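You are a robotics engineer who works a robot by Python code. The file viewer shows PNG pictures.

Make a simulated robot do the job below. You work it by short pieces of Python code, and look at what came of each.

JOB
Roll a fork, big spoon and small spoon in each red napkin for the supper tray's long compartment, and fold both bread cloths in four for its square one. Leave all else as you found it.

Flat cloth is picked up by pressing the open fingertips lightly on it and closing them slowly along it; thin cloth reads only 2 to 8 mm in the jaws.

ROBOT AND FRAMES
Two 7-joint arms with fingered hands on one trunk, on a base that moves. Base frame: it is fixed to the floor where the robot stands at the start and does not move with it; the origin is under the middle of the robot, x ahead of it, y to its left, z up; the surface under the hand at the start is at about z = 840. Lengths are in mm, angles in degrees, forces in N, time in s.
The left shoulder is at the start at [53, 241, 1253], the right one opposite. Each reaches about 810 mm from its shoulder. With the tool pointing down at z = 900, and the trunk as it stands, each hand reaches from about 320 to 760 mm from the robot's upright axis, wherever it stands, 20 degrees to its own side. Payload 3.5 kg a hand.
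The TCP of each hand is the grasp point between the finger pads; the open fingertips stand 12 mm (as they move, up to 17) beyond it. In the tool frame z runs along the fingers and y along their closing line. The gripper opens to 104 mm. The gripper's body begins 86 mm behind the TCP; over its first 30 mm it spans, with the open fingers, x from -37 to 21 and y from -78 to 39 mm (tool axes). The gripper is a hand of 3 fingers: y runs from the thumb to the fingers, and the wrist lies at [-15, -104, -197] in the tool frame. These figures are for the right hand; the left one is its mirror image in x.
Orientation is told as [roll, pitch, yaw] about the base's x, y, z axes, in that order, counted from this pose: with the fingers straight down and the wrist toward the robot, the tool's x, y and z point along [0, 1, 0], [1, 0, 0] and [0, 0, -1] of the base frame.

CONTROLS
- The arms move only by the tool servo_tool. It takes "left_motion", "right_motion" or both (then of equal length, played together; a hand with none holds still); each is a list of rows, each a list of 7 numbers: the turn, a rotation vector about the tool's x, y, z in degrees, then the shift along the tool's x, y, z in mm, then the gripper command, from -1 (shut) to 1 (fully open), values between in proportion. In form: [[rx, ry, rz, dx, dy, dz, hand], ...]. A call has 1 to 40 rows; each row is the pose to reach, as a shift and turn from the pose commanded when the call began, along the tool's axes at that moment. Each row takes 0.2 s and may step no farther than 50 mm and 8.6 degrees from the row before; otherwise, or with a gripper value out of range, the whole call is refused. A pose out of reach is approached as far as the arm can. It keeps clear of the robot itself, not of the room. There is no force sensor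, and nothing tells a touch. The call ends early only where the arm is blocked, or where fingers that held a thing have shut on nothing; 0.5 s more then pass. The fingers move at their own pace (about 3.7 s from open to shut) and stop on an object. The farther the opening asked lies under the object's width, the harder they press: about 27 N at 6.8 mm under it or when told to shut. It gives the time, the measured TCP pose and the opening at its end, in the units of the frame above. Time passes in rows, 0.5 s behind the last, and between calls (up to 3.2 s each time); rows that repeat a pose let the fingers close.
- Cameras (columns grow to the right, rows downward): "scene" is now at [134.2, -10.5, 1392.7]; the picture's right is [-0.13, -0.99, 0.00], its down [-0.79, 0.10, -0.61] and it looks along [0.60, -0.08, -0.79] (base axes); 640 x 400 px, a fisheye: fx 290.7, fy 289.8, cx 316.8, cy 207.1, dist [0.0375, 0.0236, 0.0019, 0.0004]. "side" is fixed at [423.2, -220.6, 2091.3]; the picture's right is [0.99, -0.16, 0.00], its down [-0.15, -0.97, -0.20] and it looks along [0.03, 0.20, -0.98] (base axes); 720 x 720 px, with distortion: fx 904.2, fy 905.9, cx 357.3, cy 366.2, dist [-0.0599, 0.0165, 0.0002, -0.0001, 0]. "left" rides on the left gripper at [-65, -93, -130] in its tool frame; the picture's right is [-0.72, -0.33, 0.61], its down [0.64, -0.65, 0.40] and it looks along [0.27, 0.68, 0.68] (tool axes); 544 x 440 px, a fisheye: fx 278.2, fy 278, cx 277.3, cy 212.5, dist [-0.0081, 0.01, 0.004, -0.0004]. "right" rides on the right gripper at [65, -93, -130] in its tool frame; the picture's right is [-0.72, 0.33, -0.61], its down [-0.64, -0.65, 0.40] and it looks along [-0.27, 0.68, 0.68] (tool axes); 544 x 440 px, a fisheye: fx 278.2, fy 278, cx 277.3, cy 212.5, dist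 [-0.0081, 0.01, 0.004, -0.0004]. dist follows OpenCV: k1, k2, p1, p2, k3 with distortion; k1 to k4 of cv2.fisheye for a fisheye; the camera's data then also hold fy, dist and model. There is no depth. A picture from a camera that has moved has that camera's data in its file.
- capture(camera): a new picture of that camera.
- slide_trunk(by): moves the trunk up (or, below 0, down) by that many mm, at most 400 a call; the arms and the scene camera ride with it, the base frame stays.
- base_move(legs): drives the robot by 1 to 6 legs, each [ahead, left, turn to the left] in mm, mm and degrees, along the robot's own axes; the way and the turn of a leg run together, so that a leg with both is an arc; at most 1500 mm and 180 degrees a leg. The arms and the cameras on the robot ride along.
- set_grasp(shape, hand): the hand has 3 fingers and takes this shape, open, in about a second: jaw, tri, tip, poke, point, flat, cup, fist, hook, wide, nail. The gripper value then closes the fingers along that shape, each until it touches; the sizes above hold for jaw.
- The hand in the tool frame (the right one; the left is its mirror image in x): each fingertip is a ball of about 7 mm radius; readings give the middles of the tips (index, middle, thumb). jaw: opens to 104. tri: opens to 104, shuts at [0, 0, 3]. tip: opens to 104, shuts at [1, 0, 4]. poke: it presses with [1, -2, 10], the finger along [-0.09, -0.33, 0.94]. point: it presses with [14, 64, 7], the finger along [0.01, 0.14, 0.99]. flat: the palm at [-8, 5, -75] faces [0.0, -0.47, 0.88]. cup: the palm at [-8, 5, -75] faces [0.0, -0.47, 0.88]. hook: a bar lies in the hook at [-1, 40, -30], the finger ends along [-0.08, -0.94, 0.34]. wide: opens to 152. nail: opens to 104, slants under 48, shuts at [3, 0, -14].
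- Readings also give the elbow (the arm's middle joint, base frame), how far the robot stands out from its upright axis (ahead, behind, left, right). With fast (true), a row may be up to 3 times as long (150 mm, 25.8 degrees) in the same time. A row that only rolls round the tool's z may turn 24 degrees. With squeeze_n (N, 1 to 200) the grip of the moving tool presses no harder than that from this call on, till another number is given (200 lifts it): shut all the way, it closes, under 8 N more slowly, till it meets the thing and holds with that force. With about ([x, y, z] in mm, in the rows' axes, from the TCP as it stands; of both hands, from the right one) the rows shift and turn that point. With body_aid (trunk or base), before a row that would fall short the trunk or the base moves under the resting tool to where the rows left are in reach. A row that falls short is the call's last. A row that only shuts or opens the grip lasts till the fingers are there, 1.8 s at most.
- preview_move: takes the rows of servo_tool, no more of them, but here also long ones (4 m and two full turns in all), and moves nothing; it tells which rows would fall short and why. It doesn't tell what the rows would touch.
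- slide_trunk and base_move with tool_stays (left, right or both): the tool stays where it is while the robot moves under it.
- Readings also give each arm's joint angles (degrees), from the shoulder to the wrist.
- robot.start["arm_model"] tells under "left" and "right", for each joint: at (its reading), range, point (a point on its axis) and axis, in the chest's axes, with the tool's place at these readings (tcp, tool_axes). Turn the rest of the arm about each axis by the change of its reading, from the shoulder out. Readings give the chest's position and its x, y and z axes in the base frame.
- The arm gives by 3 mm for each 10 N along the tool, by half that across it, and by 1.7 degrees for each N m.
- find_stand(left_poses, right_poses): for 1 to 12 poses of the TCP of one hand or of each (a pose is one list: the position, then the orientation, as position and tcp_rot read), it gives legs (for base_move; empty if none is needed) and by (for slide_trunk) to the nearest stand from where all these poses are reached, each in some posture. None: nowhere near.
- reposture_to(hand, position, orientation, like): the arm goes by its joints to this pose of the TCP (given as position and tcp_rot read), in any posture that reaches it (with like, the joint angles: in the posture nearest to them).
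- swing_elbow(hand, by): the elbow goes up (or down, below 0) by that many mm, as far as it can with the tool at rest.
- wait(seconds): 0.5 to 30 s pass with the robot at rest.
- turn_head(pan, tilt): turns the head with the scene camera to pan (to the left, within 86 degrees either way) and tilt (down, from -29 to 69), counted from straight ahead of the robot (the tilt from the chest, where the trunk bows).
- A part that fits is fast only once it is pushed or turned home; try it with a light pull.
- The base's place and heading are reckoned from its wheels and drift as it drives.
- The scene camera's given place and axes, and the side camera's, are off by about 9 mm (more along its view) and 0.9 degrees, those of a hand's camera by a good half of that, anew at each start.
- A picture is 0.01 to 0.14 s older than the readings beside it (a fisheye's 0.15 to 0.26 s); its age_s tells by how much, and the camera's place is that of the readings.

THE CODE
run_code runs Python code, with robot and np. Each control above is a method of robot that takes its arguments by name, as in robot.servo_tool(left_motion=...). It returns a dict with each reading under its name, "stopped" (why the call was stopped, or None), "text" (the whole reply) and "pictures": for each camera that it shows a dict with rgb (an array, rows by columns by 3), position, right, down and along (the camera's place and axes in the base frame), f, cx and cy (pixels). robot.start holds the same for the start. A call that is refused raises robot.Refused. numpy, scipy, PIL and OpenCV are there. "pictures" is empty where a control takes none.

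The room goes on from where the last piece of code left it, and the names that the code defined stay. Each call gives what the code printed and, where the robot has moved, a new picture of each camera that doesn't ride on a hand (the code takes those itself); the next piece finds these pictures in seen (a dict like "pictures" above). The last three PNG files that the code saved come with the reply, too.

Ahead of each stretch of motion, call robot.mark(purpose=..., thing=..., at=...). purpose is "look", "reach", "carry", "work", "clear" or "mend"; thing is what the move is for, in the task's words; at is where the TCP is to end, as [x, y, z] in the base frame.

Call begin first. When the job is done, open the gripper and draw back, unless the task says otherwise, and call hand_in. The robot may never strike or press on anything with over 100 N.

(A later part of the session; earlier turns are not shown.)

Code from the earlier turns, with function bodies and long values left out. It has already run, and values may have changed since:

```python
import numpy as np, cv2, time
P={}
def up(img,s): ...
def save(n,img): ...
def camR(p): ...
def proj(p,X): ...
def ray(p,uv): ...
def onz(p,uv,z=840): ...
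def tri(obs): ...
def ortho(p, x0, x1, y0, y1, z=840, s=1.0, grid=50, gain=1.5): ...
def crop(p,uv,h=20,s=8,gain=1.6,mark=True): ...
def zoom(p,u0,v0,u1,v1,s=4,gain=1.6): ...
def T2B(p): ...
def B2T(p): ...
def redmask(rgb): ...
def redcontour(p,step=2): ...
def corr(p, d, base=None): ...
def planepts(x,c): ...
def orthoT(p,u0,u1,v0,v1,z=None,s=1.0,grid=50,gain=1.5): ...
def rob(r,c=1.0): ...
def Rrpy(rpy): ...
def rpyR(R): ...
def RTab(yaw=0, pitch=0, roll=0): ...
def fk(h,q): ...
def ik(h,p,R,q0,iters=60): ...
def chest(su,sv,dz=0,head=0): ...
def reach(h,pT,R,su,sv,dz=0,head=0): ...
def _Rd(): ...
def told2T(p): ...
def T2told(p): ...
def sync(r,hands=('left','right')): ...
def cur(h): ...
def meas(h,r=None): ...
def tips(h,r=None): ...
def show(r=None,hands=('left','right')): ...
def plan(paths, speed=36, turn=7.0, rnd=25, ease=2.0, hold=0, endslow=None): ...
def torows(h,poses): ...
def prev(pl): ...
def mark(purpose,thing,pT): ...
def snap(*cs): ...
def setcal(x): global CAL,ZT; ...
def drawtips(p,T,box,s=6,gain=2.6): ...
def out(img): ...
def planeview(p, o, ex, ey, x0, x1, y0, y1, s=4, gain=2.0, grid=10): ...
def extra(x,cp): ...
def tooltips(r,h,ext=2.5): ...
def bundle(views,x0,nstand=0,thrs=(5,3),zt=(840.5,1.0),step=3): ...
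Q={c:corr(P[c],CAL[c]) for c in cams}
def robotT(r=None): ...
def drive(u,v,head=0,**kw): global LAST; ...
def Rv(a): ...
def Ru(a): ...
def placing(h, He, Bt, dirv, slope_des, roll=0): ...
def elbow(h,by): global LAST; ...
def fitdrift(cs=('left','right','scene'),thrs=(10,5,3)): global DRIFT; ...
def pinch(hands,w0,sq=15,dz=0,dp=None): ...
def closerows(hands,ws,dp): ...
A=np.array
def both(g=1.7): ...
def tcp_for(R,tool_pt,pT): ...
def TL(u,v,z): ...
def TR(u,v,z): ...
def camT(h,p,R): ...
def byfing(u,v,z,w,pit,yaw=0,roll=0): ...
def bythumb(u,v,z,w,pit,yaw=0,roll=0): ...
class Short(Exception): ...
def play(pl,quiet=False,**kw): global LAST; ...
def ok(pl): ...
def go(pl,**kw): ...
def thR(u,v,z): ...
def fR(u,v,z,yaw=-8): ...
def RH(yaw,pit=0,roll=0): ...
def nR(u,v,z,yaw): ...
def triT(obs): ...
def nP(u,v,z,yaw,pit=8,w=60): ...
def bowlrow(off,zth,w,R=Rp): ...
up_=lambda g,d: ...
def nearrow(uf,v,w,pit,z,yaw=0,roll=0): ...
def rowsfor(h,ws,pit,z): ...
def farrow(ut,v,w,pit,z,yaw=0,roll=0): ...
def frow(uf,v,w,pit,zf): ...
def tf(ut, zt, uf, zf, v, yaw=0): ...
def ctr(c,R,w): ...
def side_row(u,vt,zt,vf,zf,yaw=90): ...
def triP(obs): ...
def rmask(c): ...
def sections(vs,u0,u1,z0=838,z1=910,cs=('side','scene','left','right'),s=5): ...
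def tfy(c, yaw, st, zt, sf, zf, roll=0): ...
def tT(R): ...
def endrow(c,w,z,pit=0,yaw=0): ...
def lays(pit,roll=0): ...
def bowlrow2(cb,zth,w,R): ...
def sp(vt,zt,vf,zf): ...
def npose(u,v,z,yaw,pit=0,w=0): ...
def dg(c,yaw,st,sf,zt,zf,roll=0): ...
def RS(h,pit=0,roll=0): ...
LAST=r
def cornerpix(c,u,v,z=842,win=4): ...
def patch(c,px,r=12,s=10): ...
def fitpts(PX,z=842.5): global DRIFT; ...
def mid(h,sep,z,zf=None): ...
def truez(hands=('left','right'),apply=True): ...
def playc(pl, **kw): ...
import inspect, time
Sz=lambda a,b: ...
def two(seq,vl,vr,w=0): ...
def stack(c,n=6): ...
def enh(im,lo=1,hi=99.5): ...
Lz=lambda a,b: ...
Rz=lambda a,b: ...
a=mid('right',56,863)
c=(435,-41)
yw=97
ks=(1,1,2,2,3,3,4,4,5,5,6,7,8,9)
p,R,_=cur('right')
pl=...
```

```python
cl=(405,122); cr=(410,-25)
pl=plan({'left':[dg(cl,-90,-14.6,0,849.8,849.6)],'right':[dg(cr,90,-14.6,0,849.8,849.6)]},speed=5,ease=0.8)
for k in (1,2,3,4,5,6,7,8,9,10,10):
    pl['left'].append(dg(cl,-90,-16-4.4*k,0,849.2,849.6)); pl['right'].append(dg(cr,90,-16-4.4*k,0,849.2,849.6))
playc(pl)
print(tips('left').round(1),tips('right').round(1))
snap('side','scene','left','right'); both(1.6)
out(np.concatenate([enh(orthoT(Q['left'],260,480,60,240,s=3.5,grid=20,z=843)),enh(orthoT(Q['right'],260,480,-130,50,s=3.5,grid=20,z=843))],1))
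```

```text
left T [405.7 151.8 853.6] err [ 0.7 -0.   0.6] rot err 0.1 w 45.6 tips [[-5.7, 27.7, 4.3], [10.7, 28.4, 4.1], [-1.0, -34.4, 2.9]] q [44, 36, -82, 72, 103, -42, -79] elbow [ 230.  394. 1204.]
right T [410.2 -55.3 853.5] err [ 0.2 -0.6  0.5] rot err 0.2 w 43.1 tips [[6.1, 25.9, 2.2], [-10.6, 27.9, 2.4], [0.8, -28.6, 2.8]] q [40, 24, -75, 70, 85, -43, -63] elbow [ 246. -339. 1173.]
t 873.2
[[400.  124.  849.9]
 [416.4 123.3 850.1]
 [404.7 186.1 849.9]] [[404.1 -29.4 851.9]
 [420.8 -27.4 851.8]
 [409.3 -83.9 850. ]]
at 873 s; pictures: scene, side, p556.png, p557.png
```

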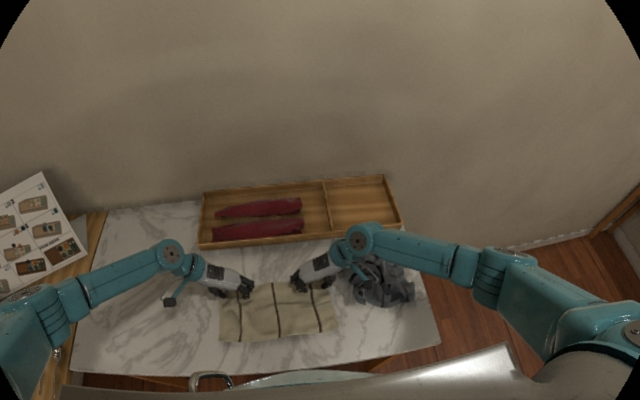

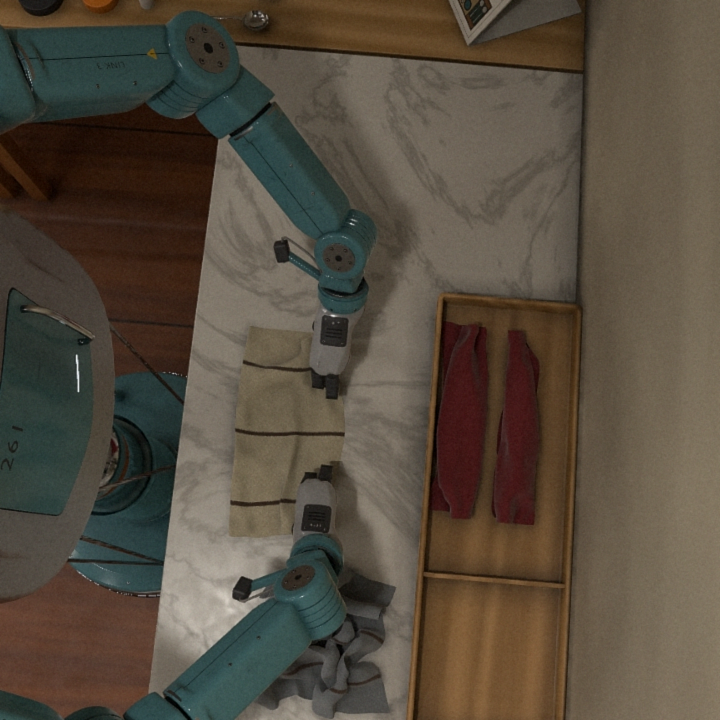

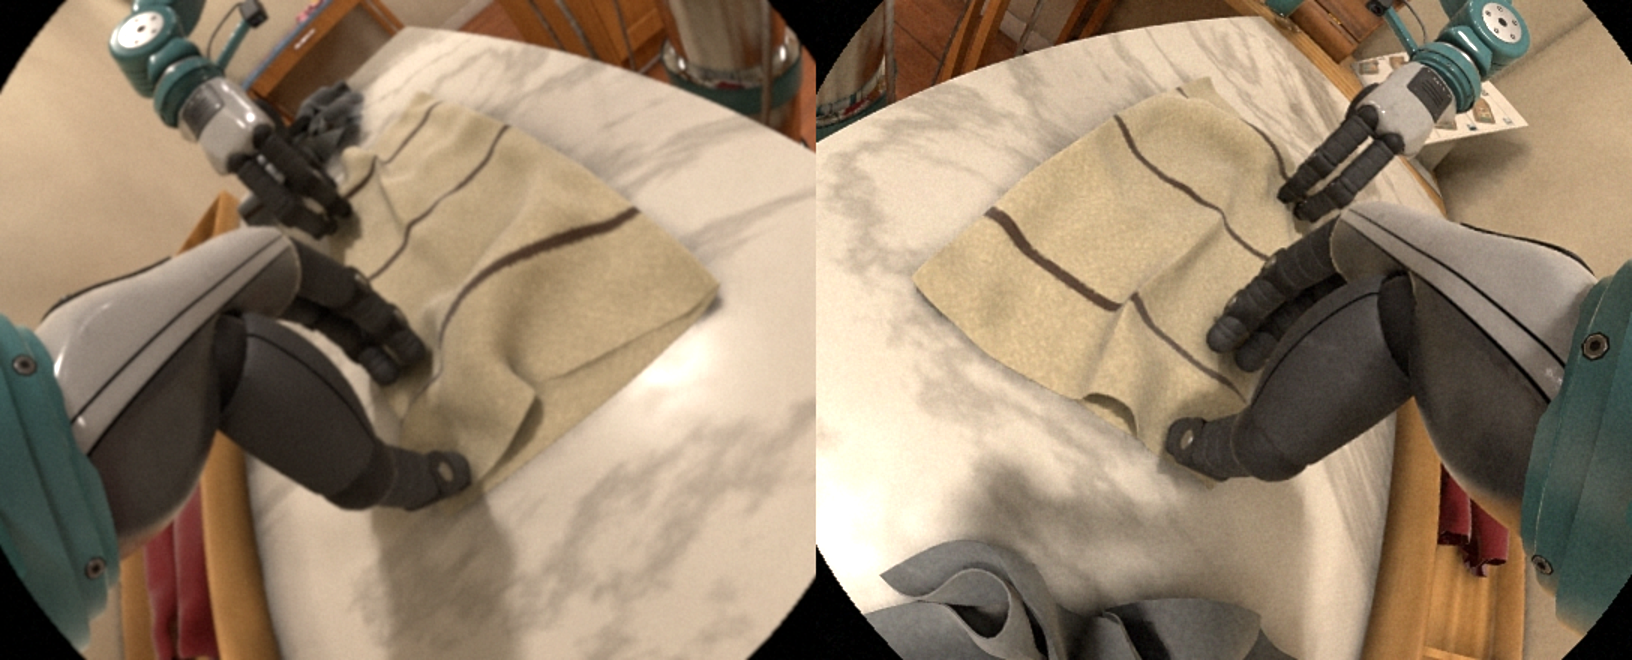

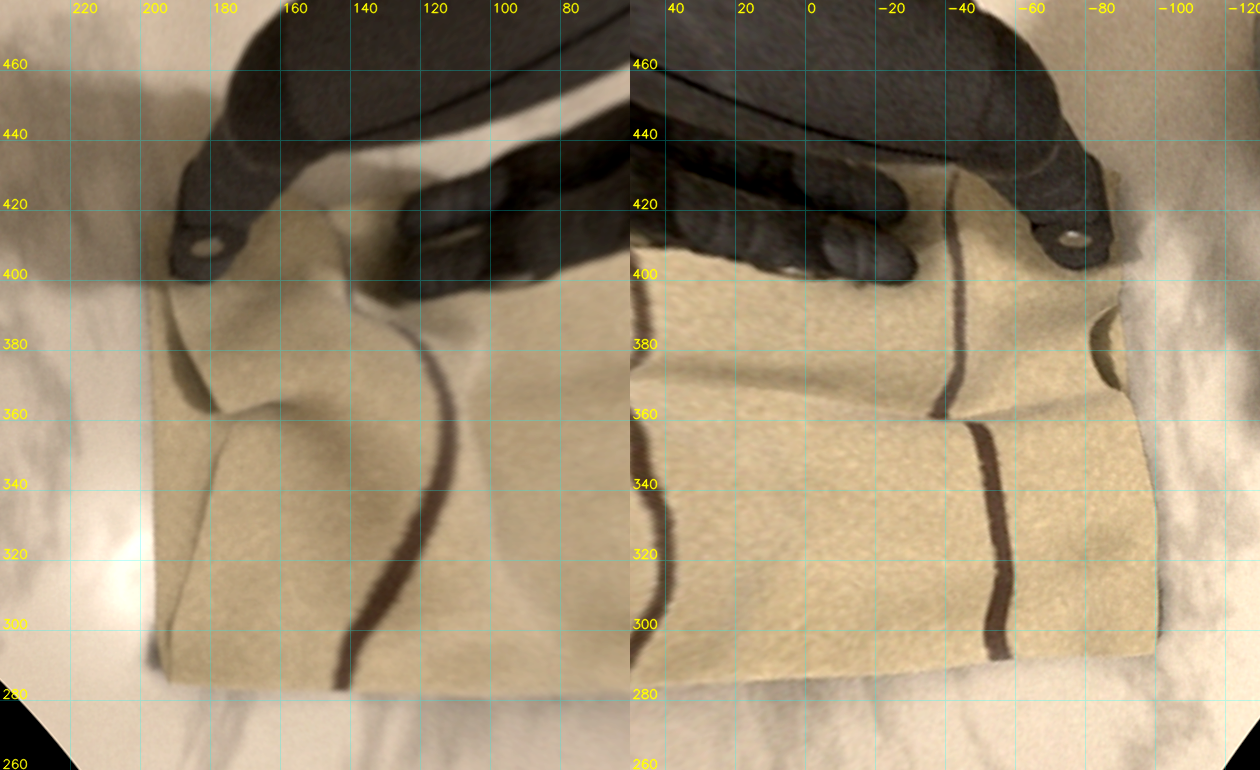

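```python
mark('reach','beige bread cloth, second fold',(402,-20,915))
pl=plan({'left':[(A([405,152,875.]),RS('left'),50),(A([360,150,925.]),RS('left'),60)],'right':[(A([410,-55,875.]),RS('right'),50),(A([405,-45,925.]),RS('right'),60)]},speed=[10,20],ease=1.2); go(pl)
snap('side','scene','left','right'); both(1.6)
out(np.concatenate([enh(orthoT(Q['left'],260,480,40,240,s=3.5,grid=20,z=843)),enh(orthoT(Q['right'],260,480,-130,70,s=3.5,grid=20,z=843))],1))
out(enh(orthoT(Q['side'],260,480,-130,260,s=3,grid=20)))
```

```text
7 rows: every row is in reach
left T [360.  150.6 925.1] err [-0.   0.6  0.1] rot err 0.2 w 58.3 tips [[-6.2, 35.9, 3.5], [11.1, 37.6, 3.5], [0.1, -38.2, 3.0]] q [50, 49, -88, 99, 89, -38, -55] elbow [ 215.  448. 1250.]
right T [405.7 -46.  924.7] err [ 0.7 -1.  -0.3] rot err 0.2 w 58.9 tips [[6.1, 36.5, 4.1], [-10.3, 37.2, 4.1], [-0.1, -36.7, 2.7]] q [46, 29, -77, 87, 77, -47, -44] elbow [ 261. -367. 1201.]
t 875.5
at 875 s; pictures: scene, side, p558.png, p559.png, p560.png
```

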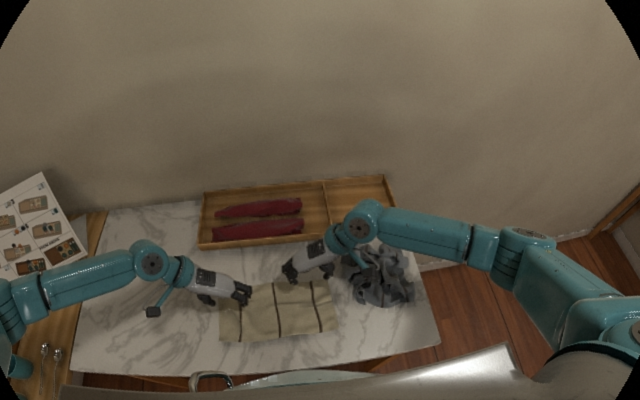

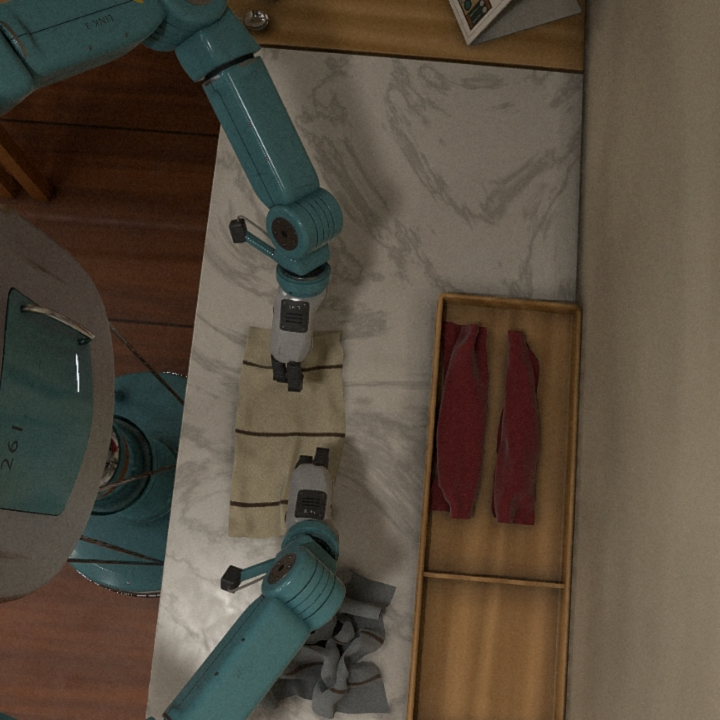

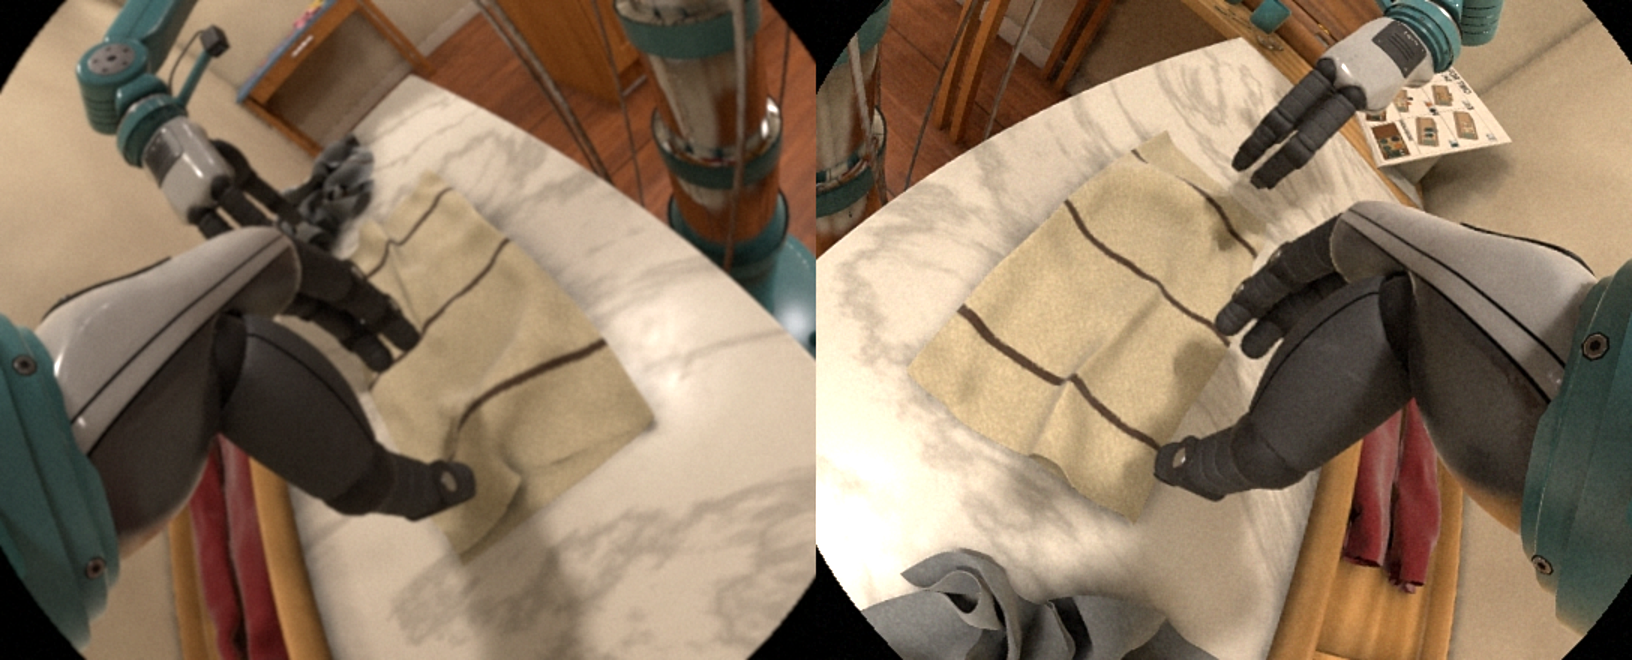

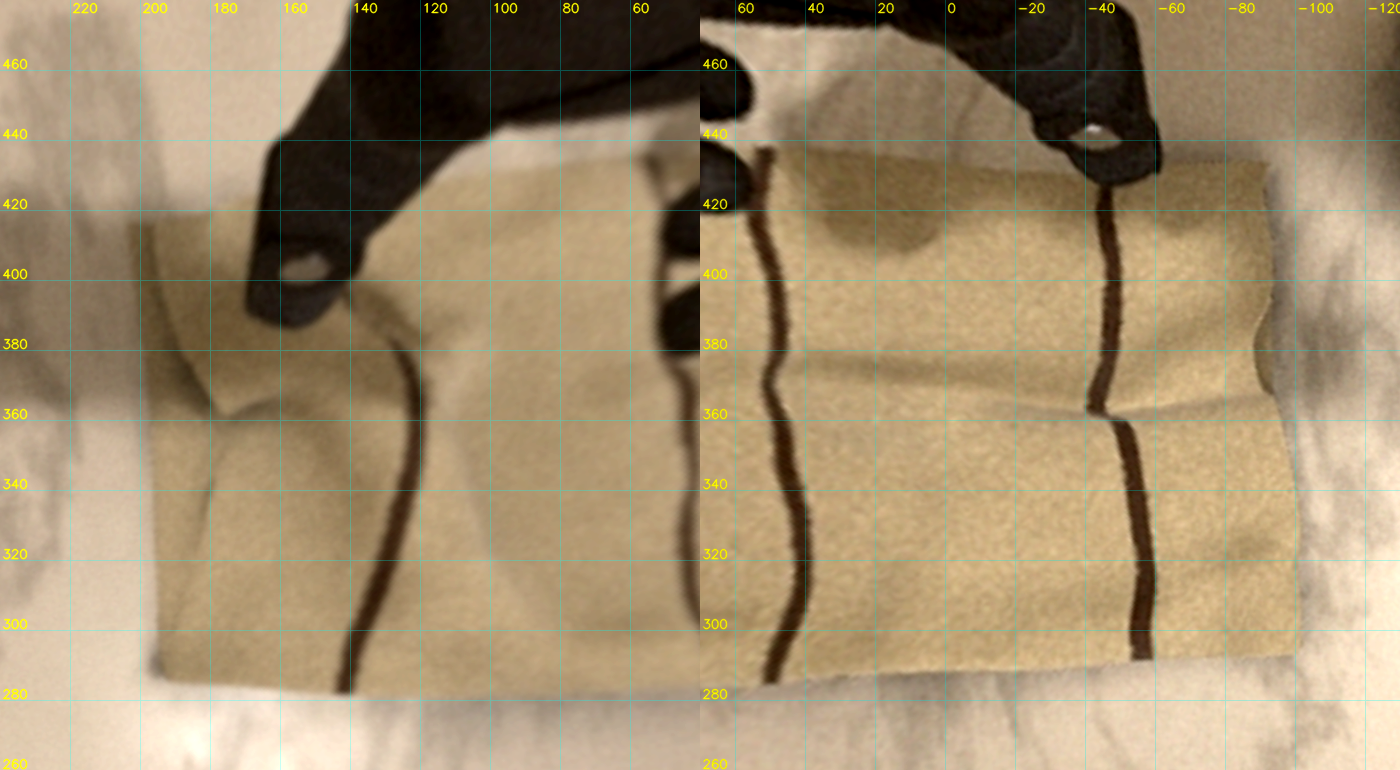

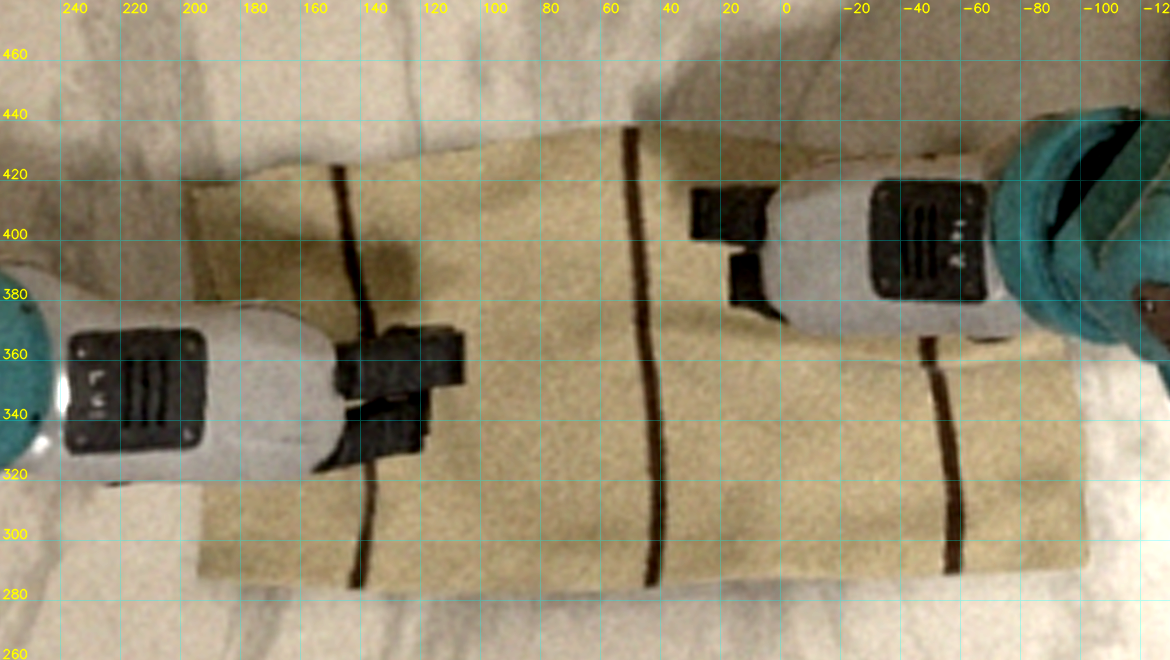

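```python
import itertools
res=[]
t0=time.time()
for (su,sv) in [(27,-5),(50,-60),(50,-110),(30,-130),(0,-180)]:
  for head in (0,-15,-30):
    for dz in (0,70,140):
      for pit in (-20,):
        m=[]
        for v,z in [(-90,985),(-261,870)]:
            m.append(reach('left',A([608,v,z]),RTab(-90,pit,0),su,sv,dz,head)[0]); m.append(reach('right',A([698,v,z]),RTab(90,pit,0),su,sv,dz,head)[0])
        res.append((min(m),su,sv,head,dz,pit,np.round(m,0)))
res.sort(key=lambda r:-r[0])
for r in res[:16]: print(r)
print(time.time()-t0)
```

```text
(np.float64(9.973194636076371), 50, -110, 0, 0, -20, array([46., 23., 10., 27.]))
(np.float64(-23.737469043798047), 30, -130, 0, 0, -20, array([ 46., -24.,   9., -22.]))
(np.float64(-39.61947421532787), 50, -60, 0, 0, -20, array([ 38.,  31., -40.,  22.]))
(np.float64(-48.58002476064688), 50, -110, 0, 70, -20, array([ 45.,  14., -49., -38.]))
(np.float64(-53.22392818834136), 50, -60, 0, 70, -20, array([ 37.,  27., -53., -41.]))
(np.float64(-69.75744799230739), 30, -130, 0, 70, -20, array([ 45., -52., -59., -70.]))
(np.float64(-83.78290878935607), 50, -60, -15, 0, -20, array([ 46., -63.,  27., -84.]))
(np.float64(-86.17546237013985), 50, -110, -15, 0, -20, array([ 42., -58.,  38., -86.]))
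(np.float64(-92.14414691362003), 0, -180, 0, 0, -20, array([ 48., -92.,  11., -75.]))
(np.float64(-113.51536476582135), 30, -130, -15, 0, -20, array([  46.,  -90.,   39., -114.]))
(np.float64(-115.29305139440086), 50, -110, 0, 140, -20, array([  42.,  -49., -115., -100.]))
(np.float64(-118.55714273100068), 27, -5, 0, 70, -20, array([  24.,   -5., -119.,  -80.]))
(np.float64(-118.98015462163227), 27, -5, -15, 0, -20, array([  50.,  -81.,  -30., -119.]))
(np.float64(-122.58845381239976), 0, -180, 0, 70, -20, array([  46., -123.,  -66., -121.]))
(np.float64(-124.57728630323383), 27, -5, 0, 0, -20, array([  26.,   30., -125.,  -41.]))
(np.float64(-127.40973800898142), 50, -60, -15, 70, -20, array([  52.,  -89.,   20., -127.]))
2.375211238861084
at 875 s; pictures: none, as the robot has not moved
```

```python
print(LAST['text'])
res=[]
t0=time.time()
for (su,sv) in [(50,-90),(50,-110),(40,-120),(60,-100),(70,-85)]:
  for head in (5,0,-5):
    for dz in (-60,-30,0,30):
      for pit in (-20,-30):
        m=[]
        for v,z in [(-90,985),(-261,870)]:
            m.append(reach('left',A([608,v,z]),RTab(-90,pit,0),su,sv,dz,head)[0]); m.append(reach('right',A([698,v,z]),RTab(90,pit,0),su,sv,dz,head)[0])
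        res.append((round(min(m)),su,sv,head,dz,pit,np.round(m,0)))
res.sort(key=lambda r:-r[0])
for r in res[:30]: print(r)
print(time.time()-t0)
```

```text
t: 875.5
left_position: [383.6, 54.0, 925.1]
left_tcp_rot: [0.2, -0.1, -105.4]
left_width: 58.3
left_shape: jaw
left_fingertips: [[-6.2, 35.9, 3.5], [11.1, 37.6, 3.5], [0.1, -38.2, 3.0]]
left_joint angles: [50.2, 49.3, -88.5, 99.1, 89.3, -38.4, -55.0]
left_elbow: [323.0, 379.0, 1250.0]
right_position: [375.3, -147.7, 924.7]
right_tcp_rot: [-0.1, -0.1, 74.4]
right_width: 58.9
right_shape: jaw
right_fingertips: [[6.1, 36.5, 4.1], [-10.3, 37.2, 4.1], [-0.1, -36.7, 2.7]]
right_joint angles: [46.0, 29.4, -77.4, 86.9, 76.6, -47.3, -44.0]
right_elbow: [150.0, -418.0, 1201.0]
left joints allow a turn about the tool's z of: [180.0, -170.0]
right joints allow a turn about the tool's z of: [130.0, -140.0]
trunk travel left (down, up): [-488.0, 266.0]
robot x, y, heading: [23.1, -10.1, -14.9]
stands out: [440.0, 240.0, 520.0, 430.0]
chest position: [30.8, -10.5, 1394.2]
chest axes: [[0.9671, -0.2532, -0.026], [0.2533, 0.9674, 0.0], [0.0252, -0.0066, 0.9997]]
head pan, tilt: [-7.3, 52.5]
(26, 60, -100, -5, -60, -30, array([42., 26., 26., 45.]))
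(25, 60, -100, -5, -30, -30, array([43., 26., 25., 43.]))
(24, 70, -85, -5, -60, -30, array([40., 31., 24., 48.]))
(23, 50, -90, -5, -60, -30, array([45., 25., 23., 43.]))
(23, 60, -100, -5, 0, -30, array([44., 25., 23., 40.]))
(23, 70, -85, -5, -30, -30, array([41., 30., 23., 47.]))
(22, 50, -90, -5, -30, -30, array([46., 25., 22., 40.]))
(22, 50, -110, -5, -60, -30, array([43., 22., 27., 41.]))
(22, 50, -110, -5, -30, -30, array([44., 22., 26., 39.]))
(21, 50, -110, -5, 0, -30, array([46., 21., 24., 34.]))
(21, 60, -100, -5, 30, -30, array([46., 24., 21., 31.]))
(21, 70, -85, -5, -60, -20, array([49., 23., 21., 40.]))
(21, 70, -85, -5, 0, -30, array([43., 30., 21., 44.]))
(20, 50, -90, -5, 0, -30, array([48., 24., 20., 33.]))
(20, 40, -120, 0, -60, -30, array([51., 28., 20., 48.]))
(20, 70, -85, -5, -30, -20, array([49., 22., 20., 35.]))
(19, 50, -110, 0, -60, -30, array([50., 32., 19., 51.]))
(19, 40, -120, 0, -30, -30, array([51., 28., 19., 46.]))
(19, 70, -85, -5, 30, -30, array([45., 29., 19., 39.]))
(18, 50, -110, 0, -30, -30, array([50., 32., 18., 50.]))
(18, 50, -110, -5, 30, -30, array([48., 19., 22., 18.]))
(18, 60, -100, 0, -60, -30, array([48., 35., 18., 55.]))
(18, 70, -85, -5, 0, -20, array([51., 22., 18., 24.]))
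(17, 40, -120, -5, -60, -30, array([46., 17., 28., 37.]))
(17, 60, -100, 0, -30, -30, array([49., 35., 17., 53.]))
(16, 50, -90, -5, 30, -30, array([50., 23., 17., 16.]))
(16, 50, -110, 0, 0, -30, array([50., 31., 16., 47.]))
(16, 40, -120, 0, 0, -30, array([51., 27., 16., 42.]))
(16, 40, -120, -5, -30, -30, array([46., 16., 27., 34.]))
(16, 60, -100, -5, -60, -20, array([50., 16., 23., 34.]))
4.562686443328857
at 875 s; pictures: none, as the robot has not moved
```

```python
C={'left':(308,47),'right':(400,52)}; Y={'left':-87,'right':93}
aL=mid('left',76,866); aR=mid('right',76,866)
for h,a in (('left',aL),('right',aR)): print(h,reach(h,a[0],a[1],27,-5,140,0)[0])
mark('reach','beige bread cloth, second fold',aR[0])
pl=plan({'left':[(A([312,115,915.]),aL[1],aL[2]),(aL[0]+[0,8,18],aL[1],aL[2]),aL],'right':[(A([402,-15,915.]),aR[1],aR[2]),(aR[0]+[0,-8,18],aR[1],aR[2]),aR]},speed=[22,20,9],ease=1.5); go(pl)
snap('side','scene','left','right'); both(1.6)
print(tips('left').round(1),tips('right').round(1))
out(np.concatenate([enh(orthoT(Q['left'],260,480,-130,240,s=2,grid=20,z=844)),enh(orthoT(Q['right'],260,480,-130,240,s=2,grid=20,z=844))],1))
```

```text
left 42.911590582540896
right 33.92818476373411
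10 rows: every row is in reach
left T [308.2  47.  869.8] err [0.2 0.3 0.2] rot err 0.1 w 59.8 tips [[-5.0, 37.4, 3.9], [11.3, 38.0, 2.8], [0.1, -38.2, 3.0]] q [42, 35, -92, 97, 60, -32, -26] elbow [ 222.  385. 1191.]
right T [399.9  50.8 869.3] err [-0.1 -1.5 -0.3] rot err 0.1 w 61.1 tips [[5.4, 38.1, 4.4], [-10.3, 37.2, 4.1], [0.0, -37.5, 2.6]] q [44, 9, -79, 64, 76, -44, -52] elbow [ 267. -263. 1172.]
t 877.9
[[305.2   9.3 866.3]
 [321.5   9.6 867.4]
 [306.3  85.1 866.4]] [[392.5  88.6 865.3]
 [408.2  88.5 865.6]
 [401.9  13.4 866.3]]
at 878 s; pictures: scene, side, p561.png, p562.png
```

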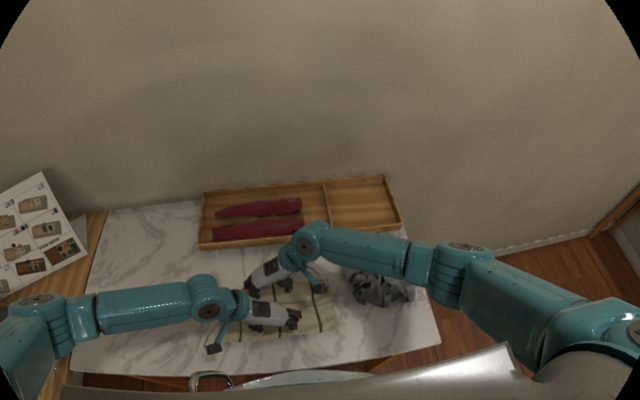

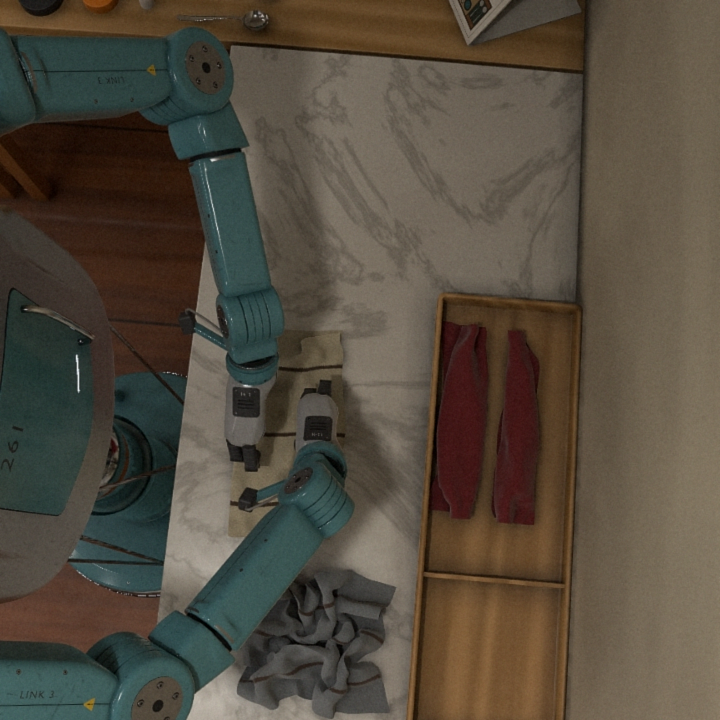

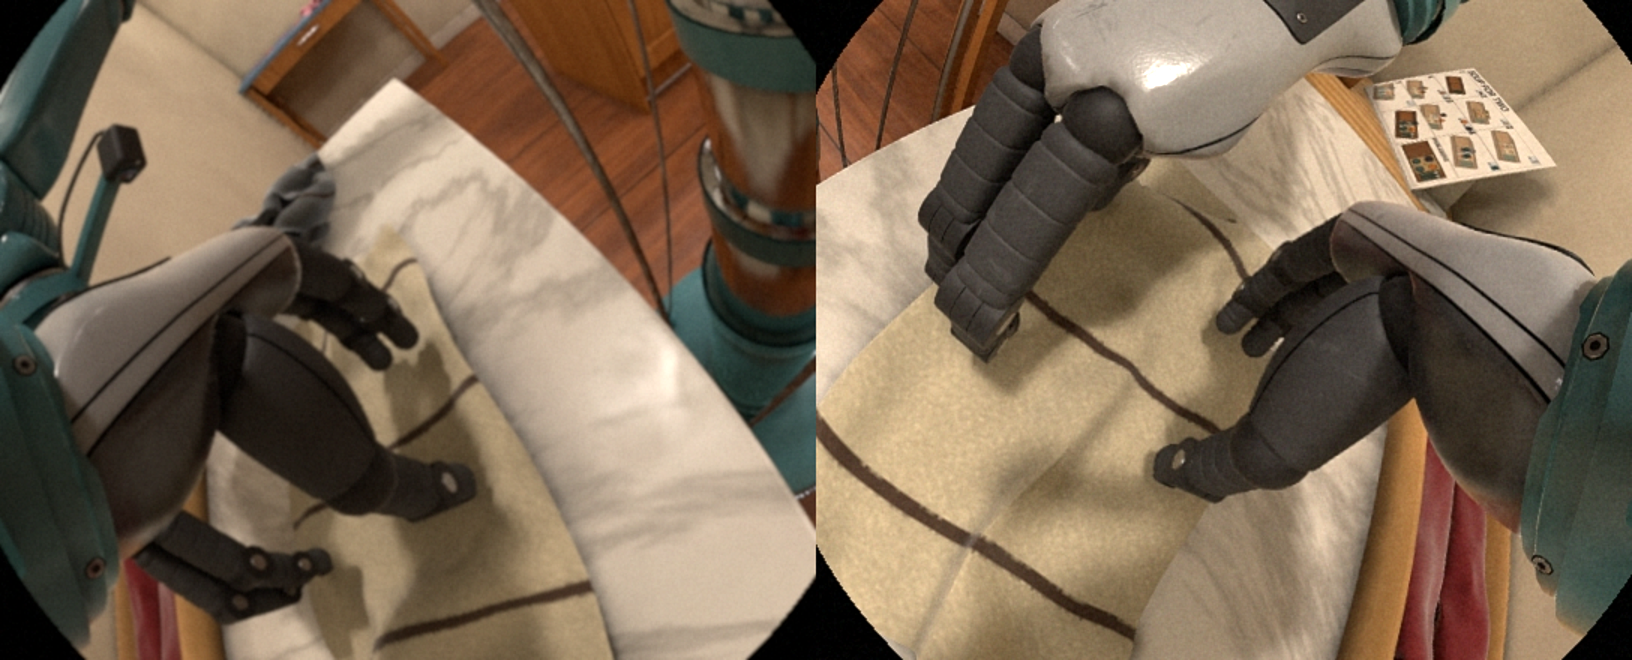

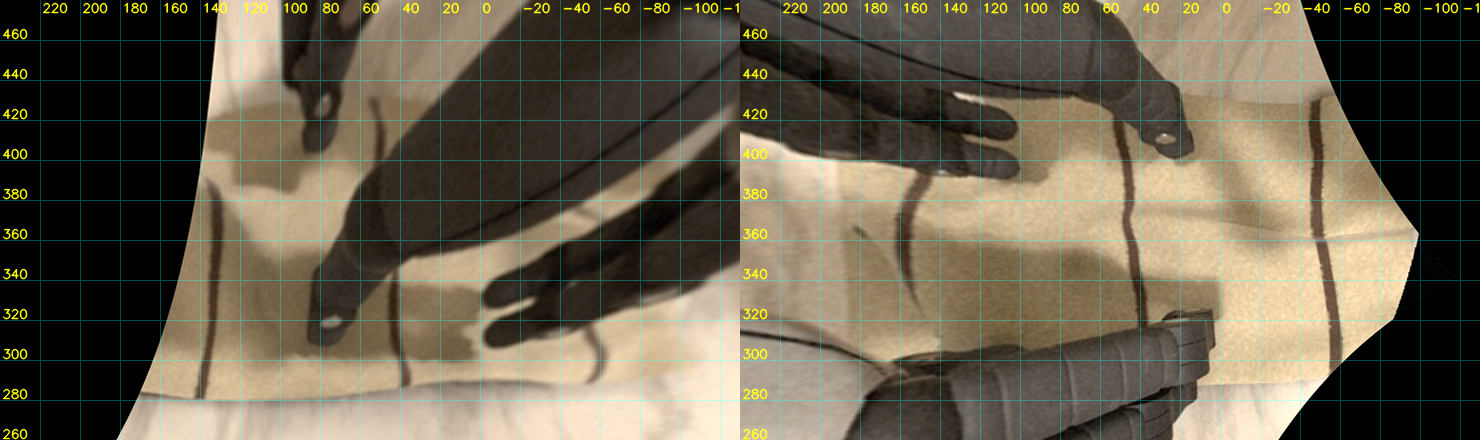

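```python
C={'left':(307,47),'right':(400,53)}
mark('work','beige bread cloth, second fold',mid('right',15,848)[0])
pl=plan({h:[mid(h,76,855),mid(h,76,848.1,847.8)] for h in C},speed=[7,3.5],ease=0.8)
for h in C: pl[h]+=[mid(h,76-3.6*k,848.1,847.8) for k in (1,1,2,2,3,3,4,4,5,5,6,6,7,7)]
playc(pl,squeeze_n=27)
print(tips('left').round(1),tips('right').round(1))
snap('side','scene','left','right'); both(1.6)
out(enh(orthoT(Q['side'],260,480,-130,260,s=3,grid=20)))
```

```text
STOPPED: stopped in row 19 (left hand): the held thing left the tool; the commanded pose is now the measured one
left T [306.9  46.5 852.6] err [-0.1 -0.2  1.1] rot err 0.1 w 33.5 tips [[-5.8, 24.9, 4.5], [10.7, 24.7, 4.1], [0.3, -24.3, 2.7]] q [41, 33, -93, 93, 61, -30, -29] elbow [ 221.  379. 1185.]
right T [400.5  53.  852.8] err [ 0.6 -0.2  1.3] rot err 0.1 w 31.3 tips [[5.3, 25.4, 4.1], [-10.9, 24.8, 3.9], [0.1, -26.5, 3.4]] q [42, 7, -78, 58, 78, -42, -57] elbow [ 263. -251. 1167.]
t 885.2
STOPPED stopped in row 19 (left hand): the held thing left the tool; the commanded pose is now the measured one []
left true-mine [ 0.29 -0.13 -0.42]
right true-mine [-0.06 -0.28  0.24]
[[302.4  21.3 848.4]
 [318.9  22.4 848.8]
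 [305.9  70.8 849.6]] [[393.9  78.1 849. ]
 [410.1  78.4 849.2]
 [401.9  26.6 849.1]]
at 886 s; pictures: scene, side, p563.png, p564.png
```

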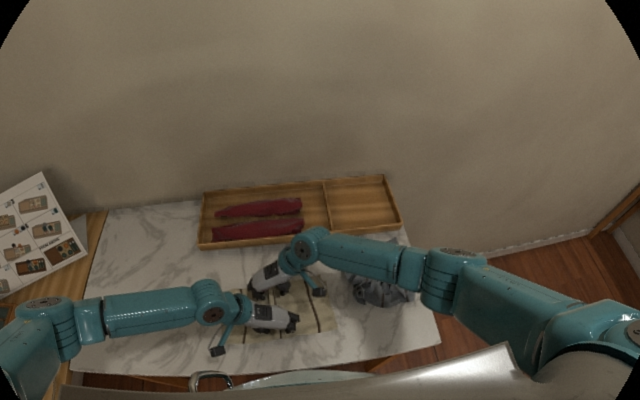

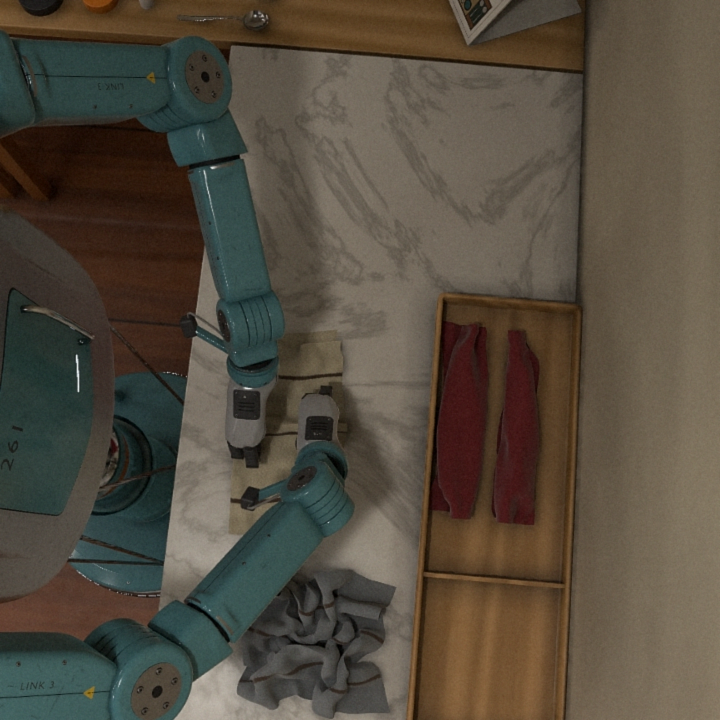

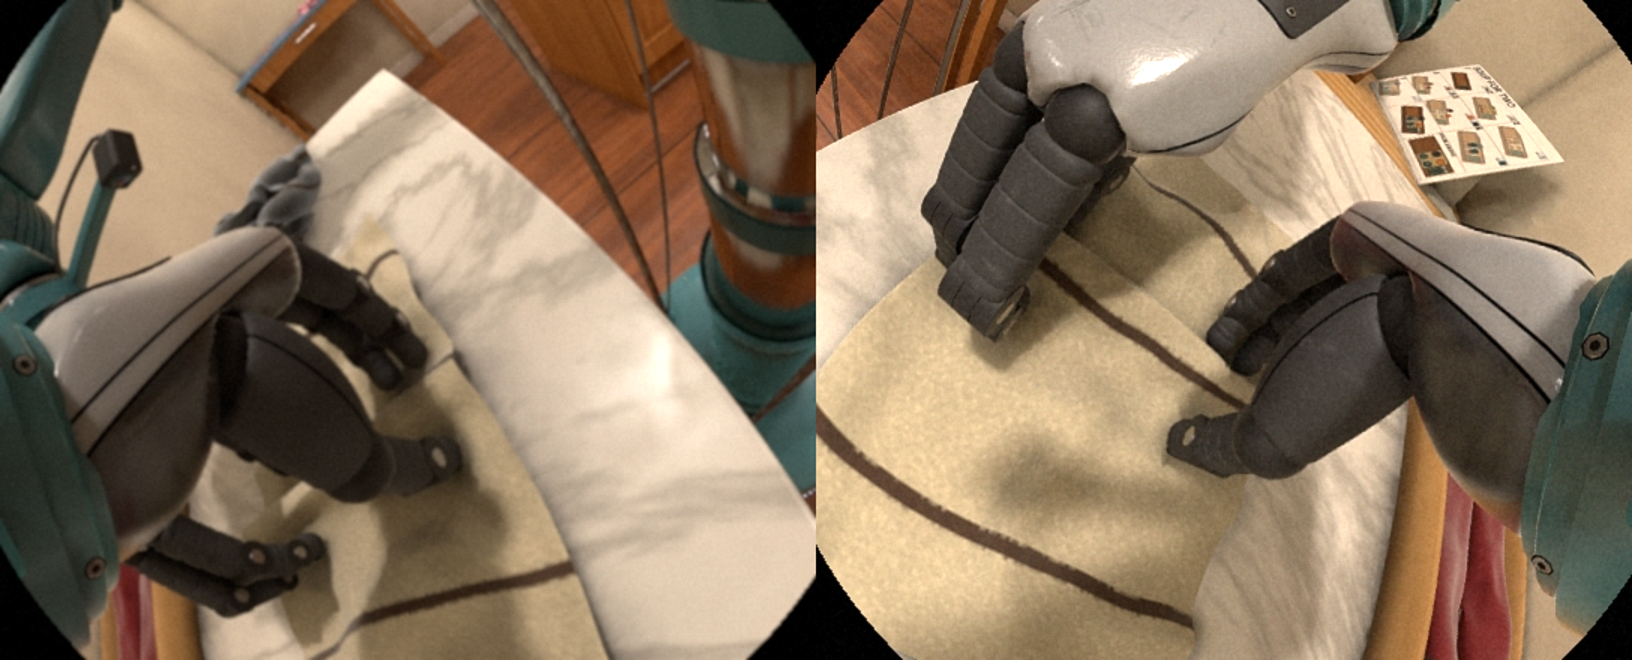

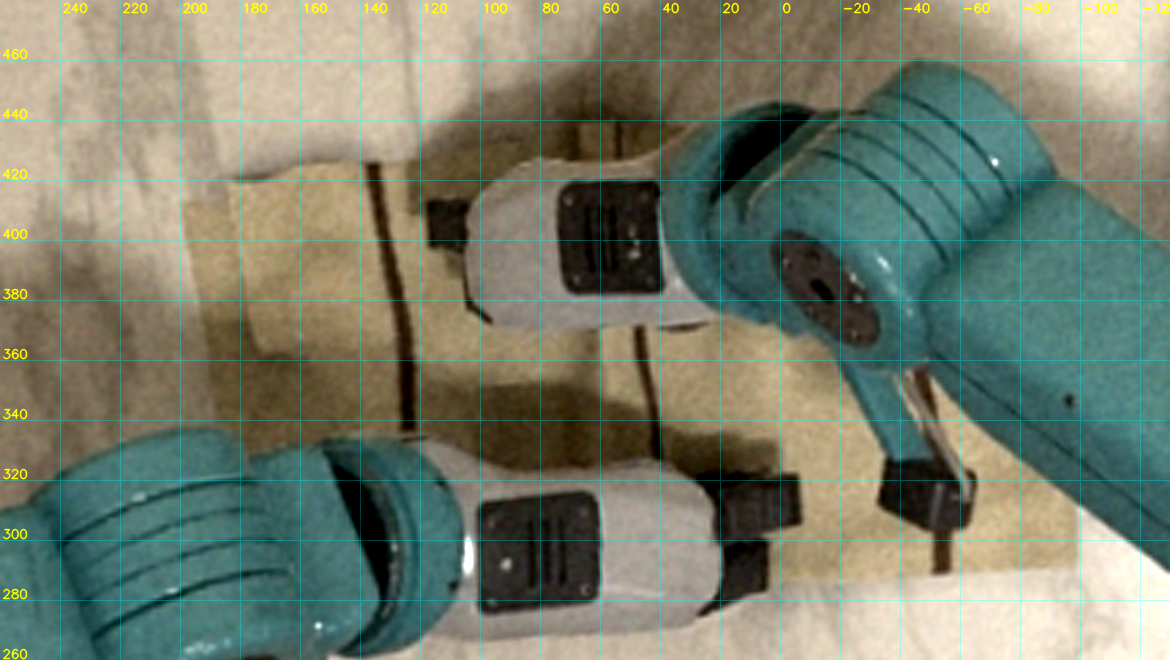

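```python
for c in ('side','left','right','scene'): stack(c,5)
out(enh(zoom(P['left'],120,120,420,440,s=4,gain=1.3)))
out(np.concatenate([enh(orthoT(Q['left'],260,480,-130,240,s=2.2,grid=20,z=844)),enh(orthoT(Q['right'],260,480,-130,240,s=2.2,grid=20,z=844))],1))
out(enh(zoom(P['scene'],200,260,360,360,s=8,gain=1.3)))
```

```text
at 886 s; pictures: p565.png, p566.png, p567.png
```

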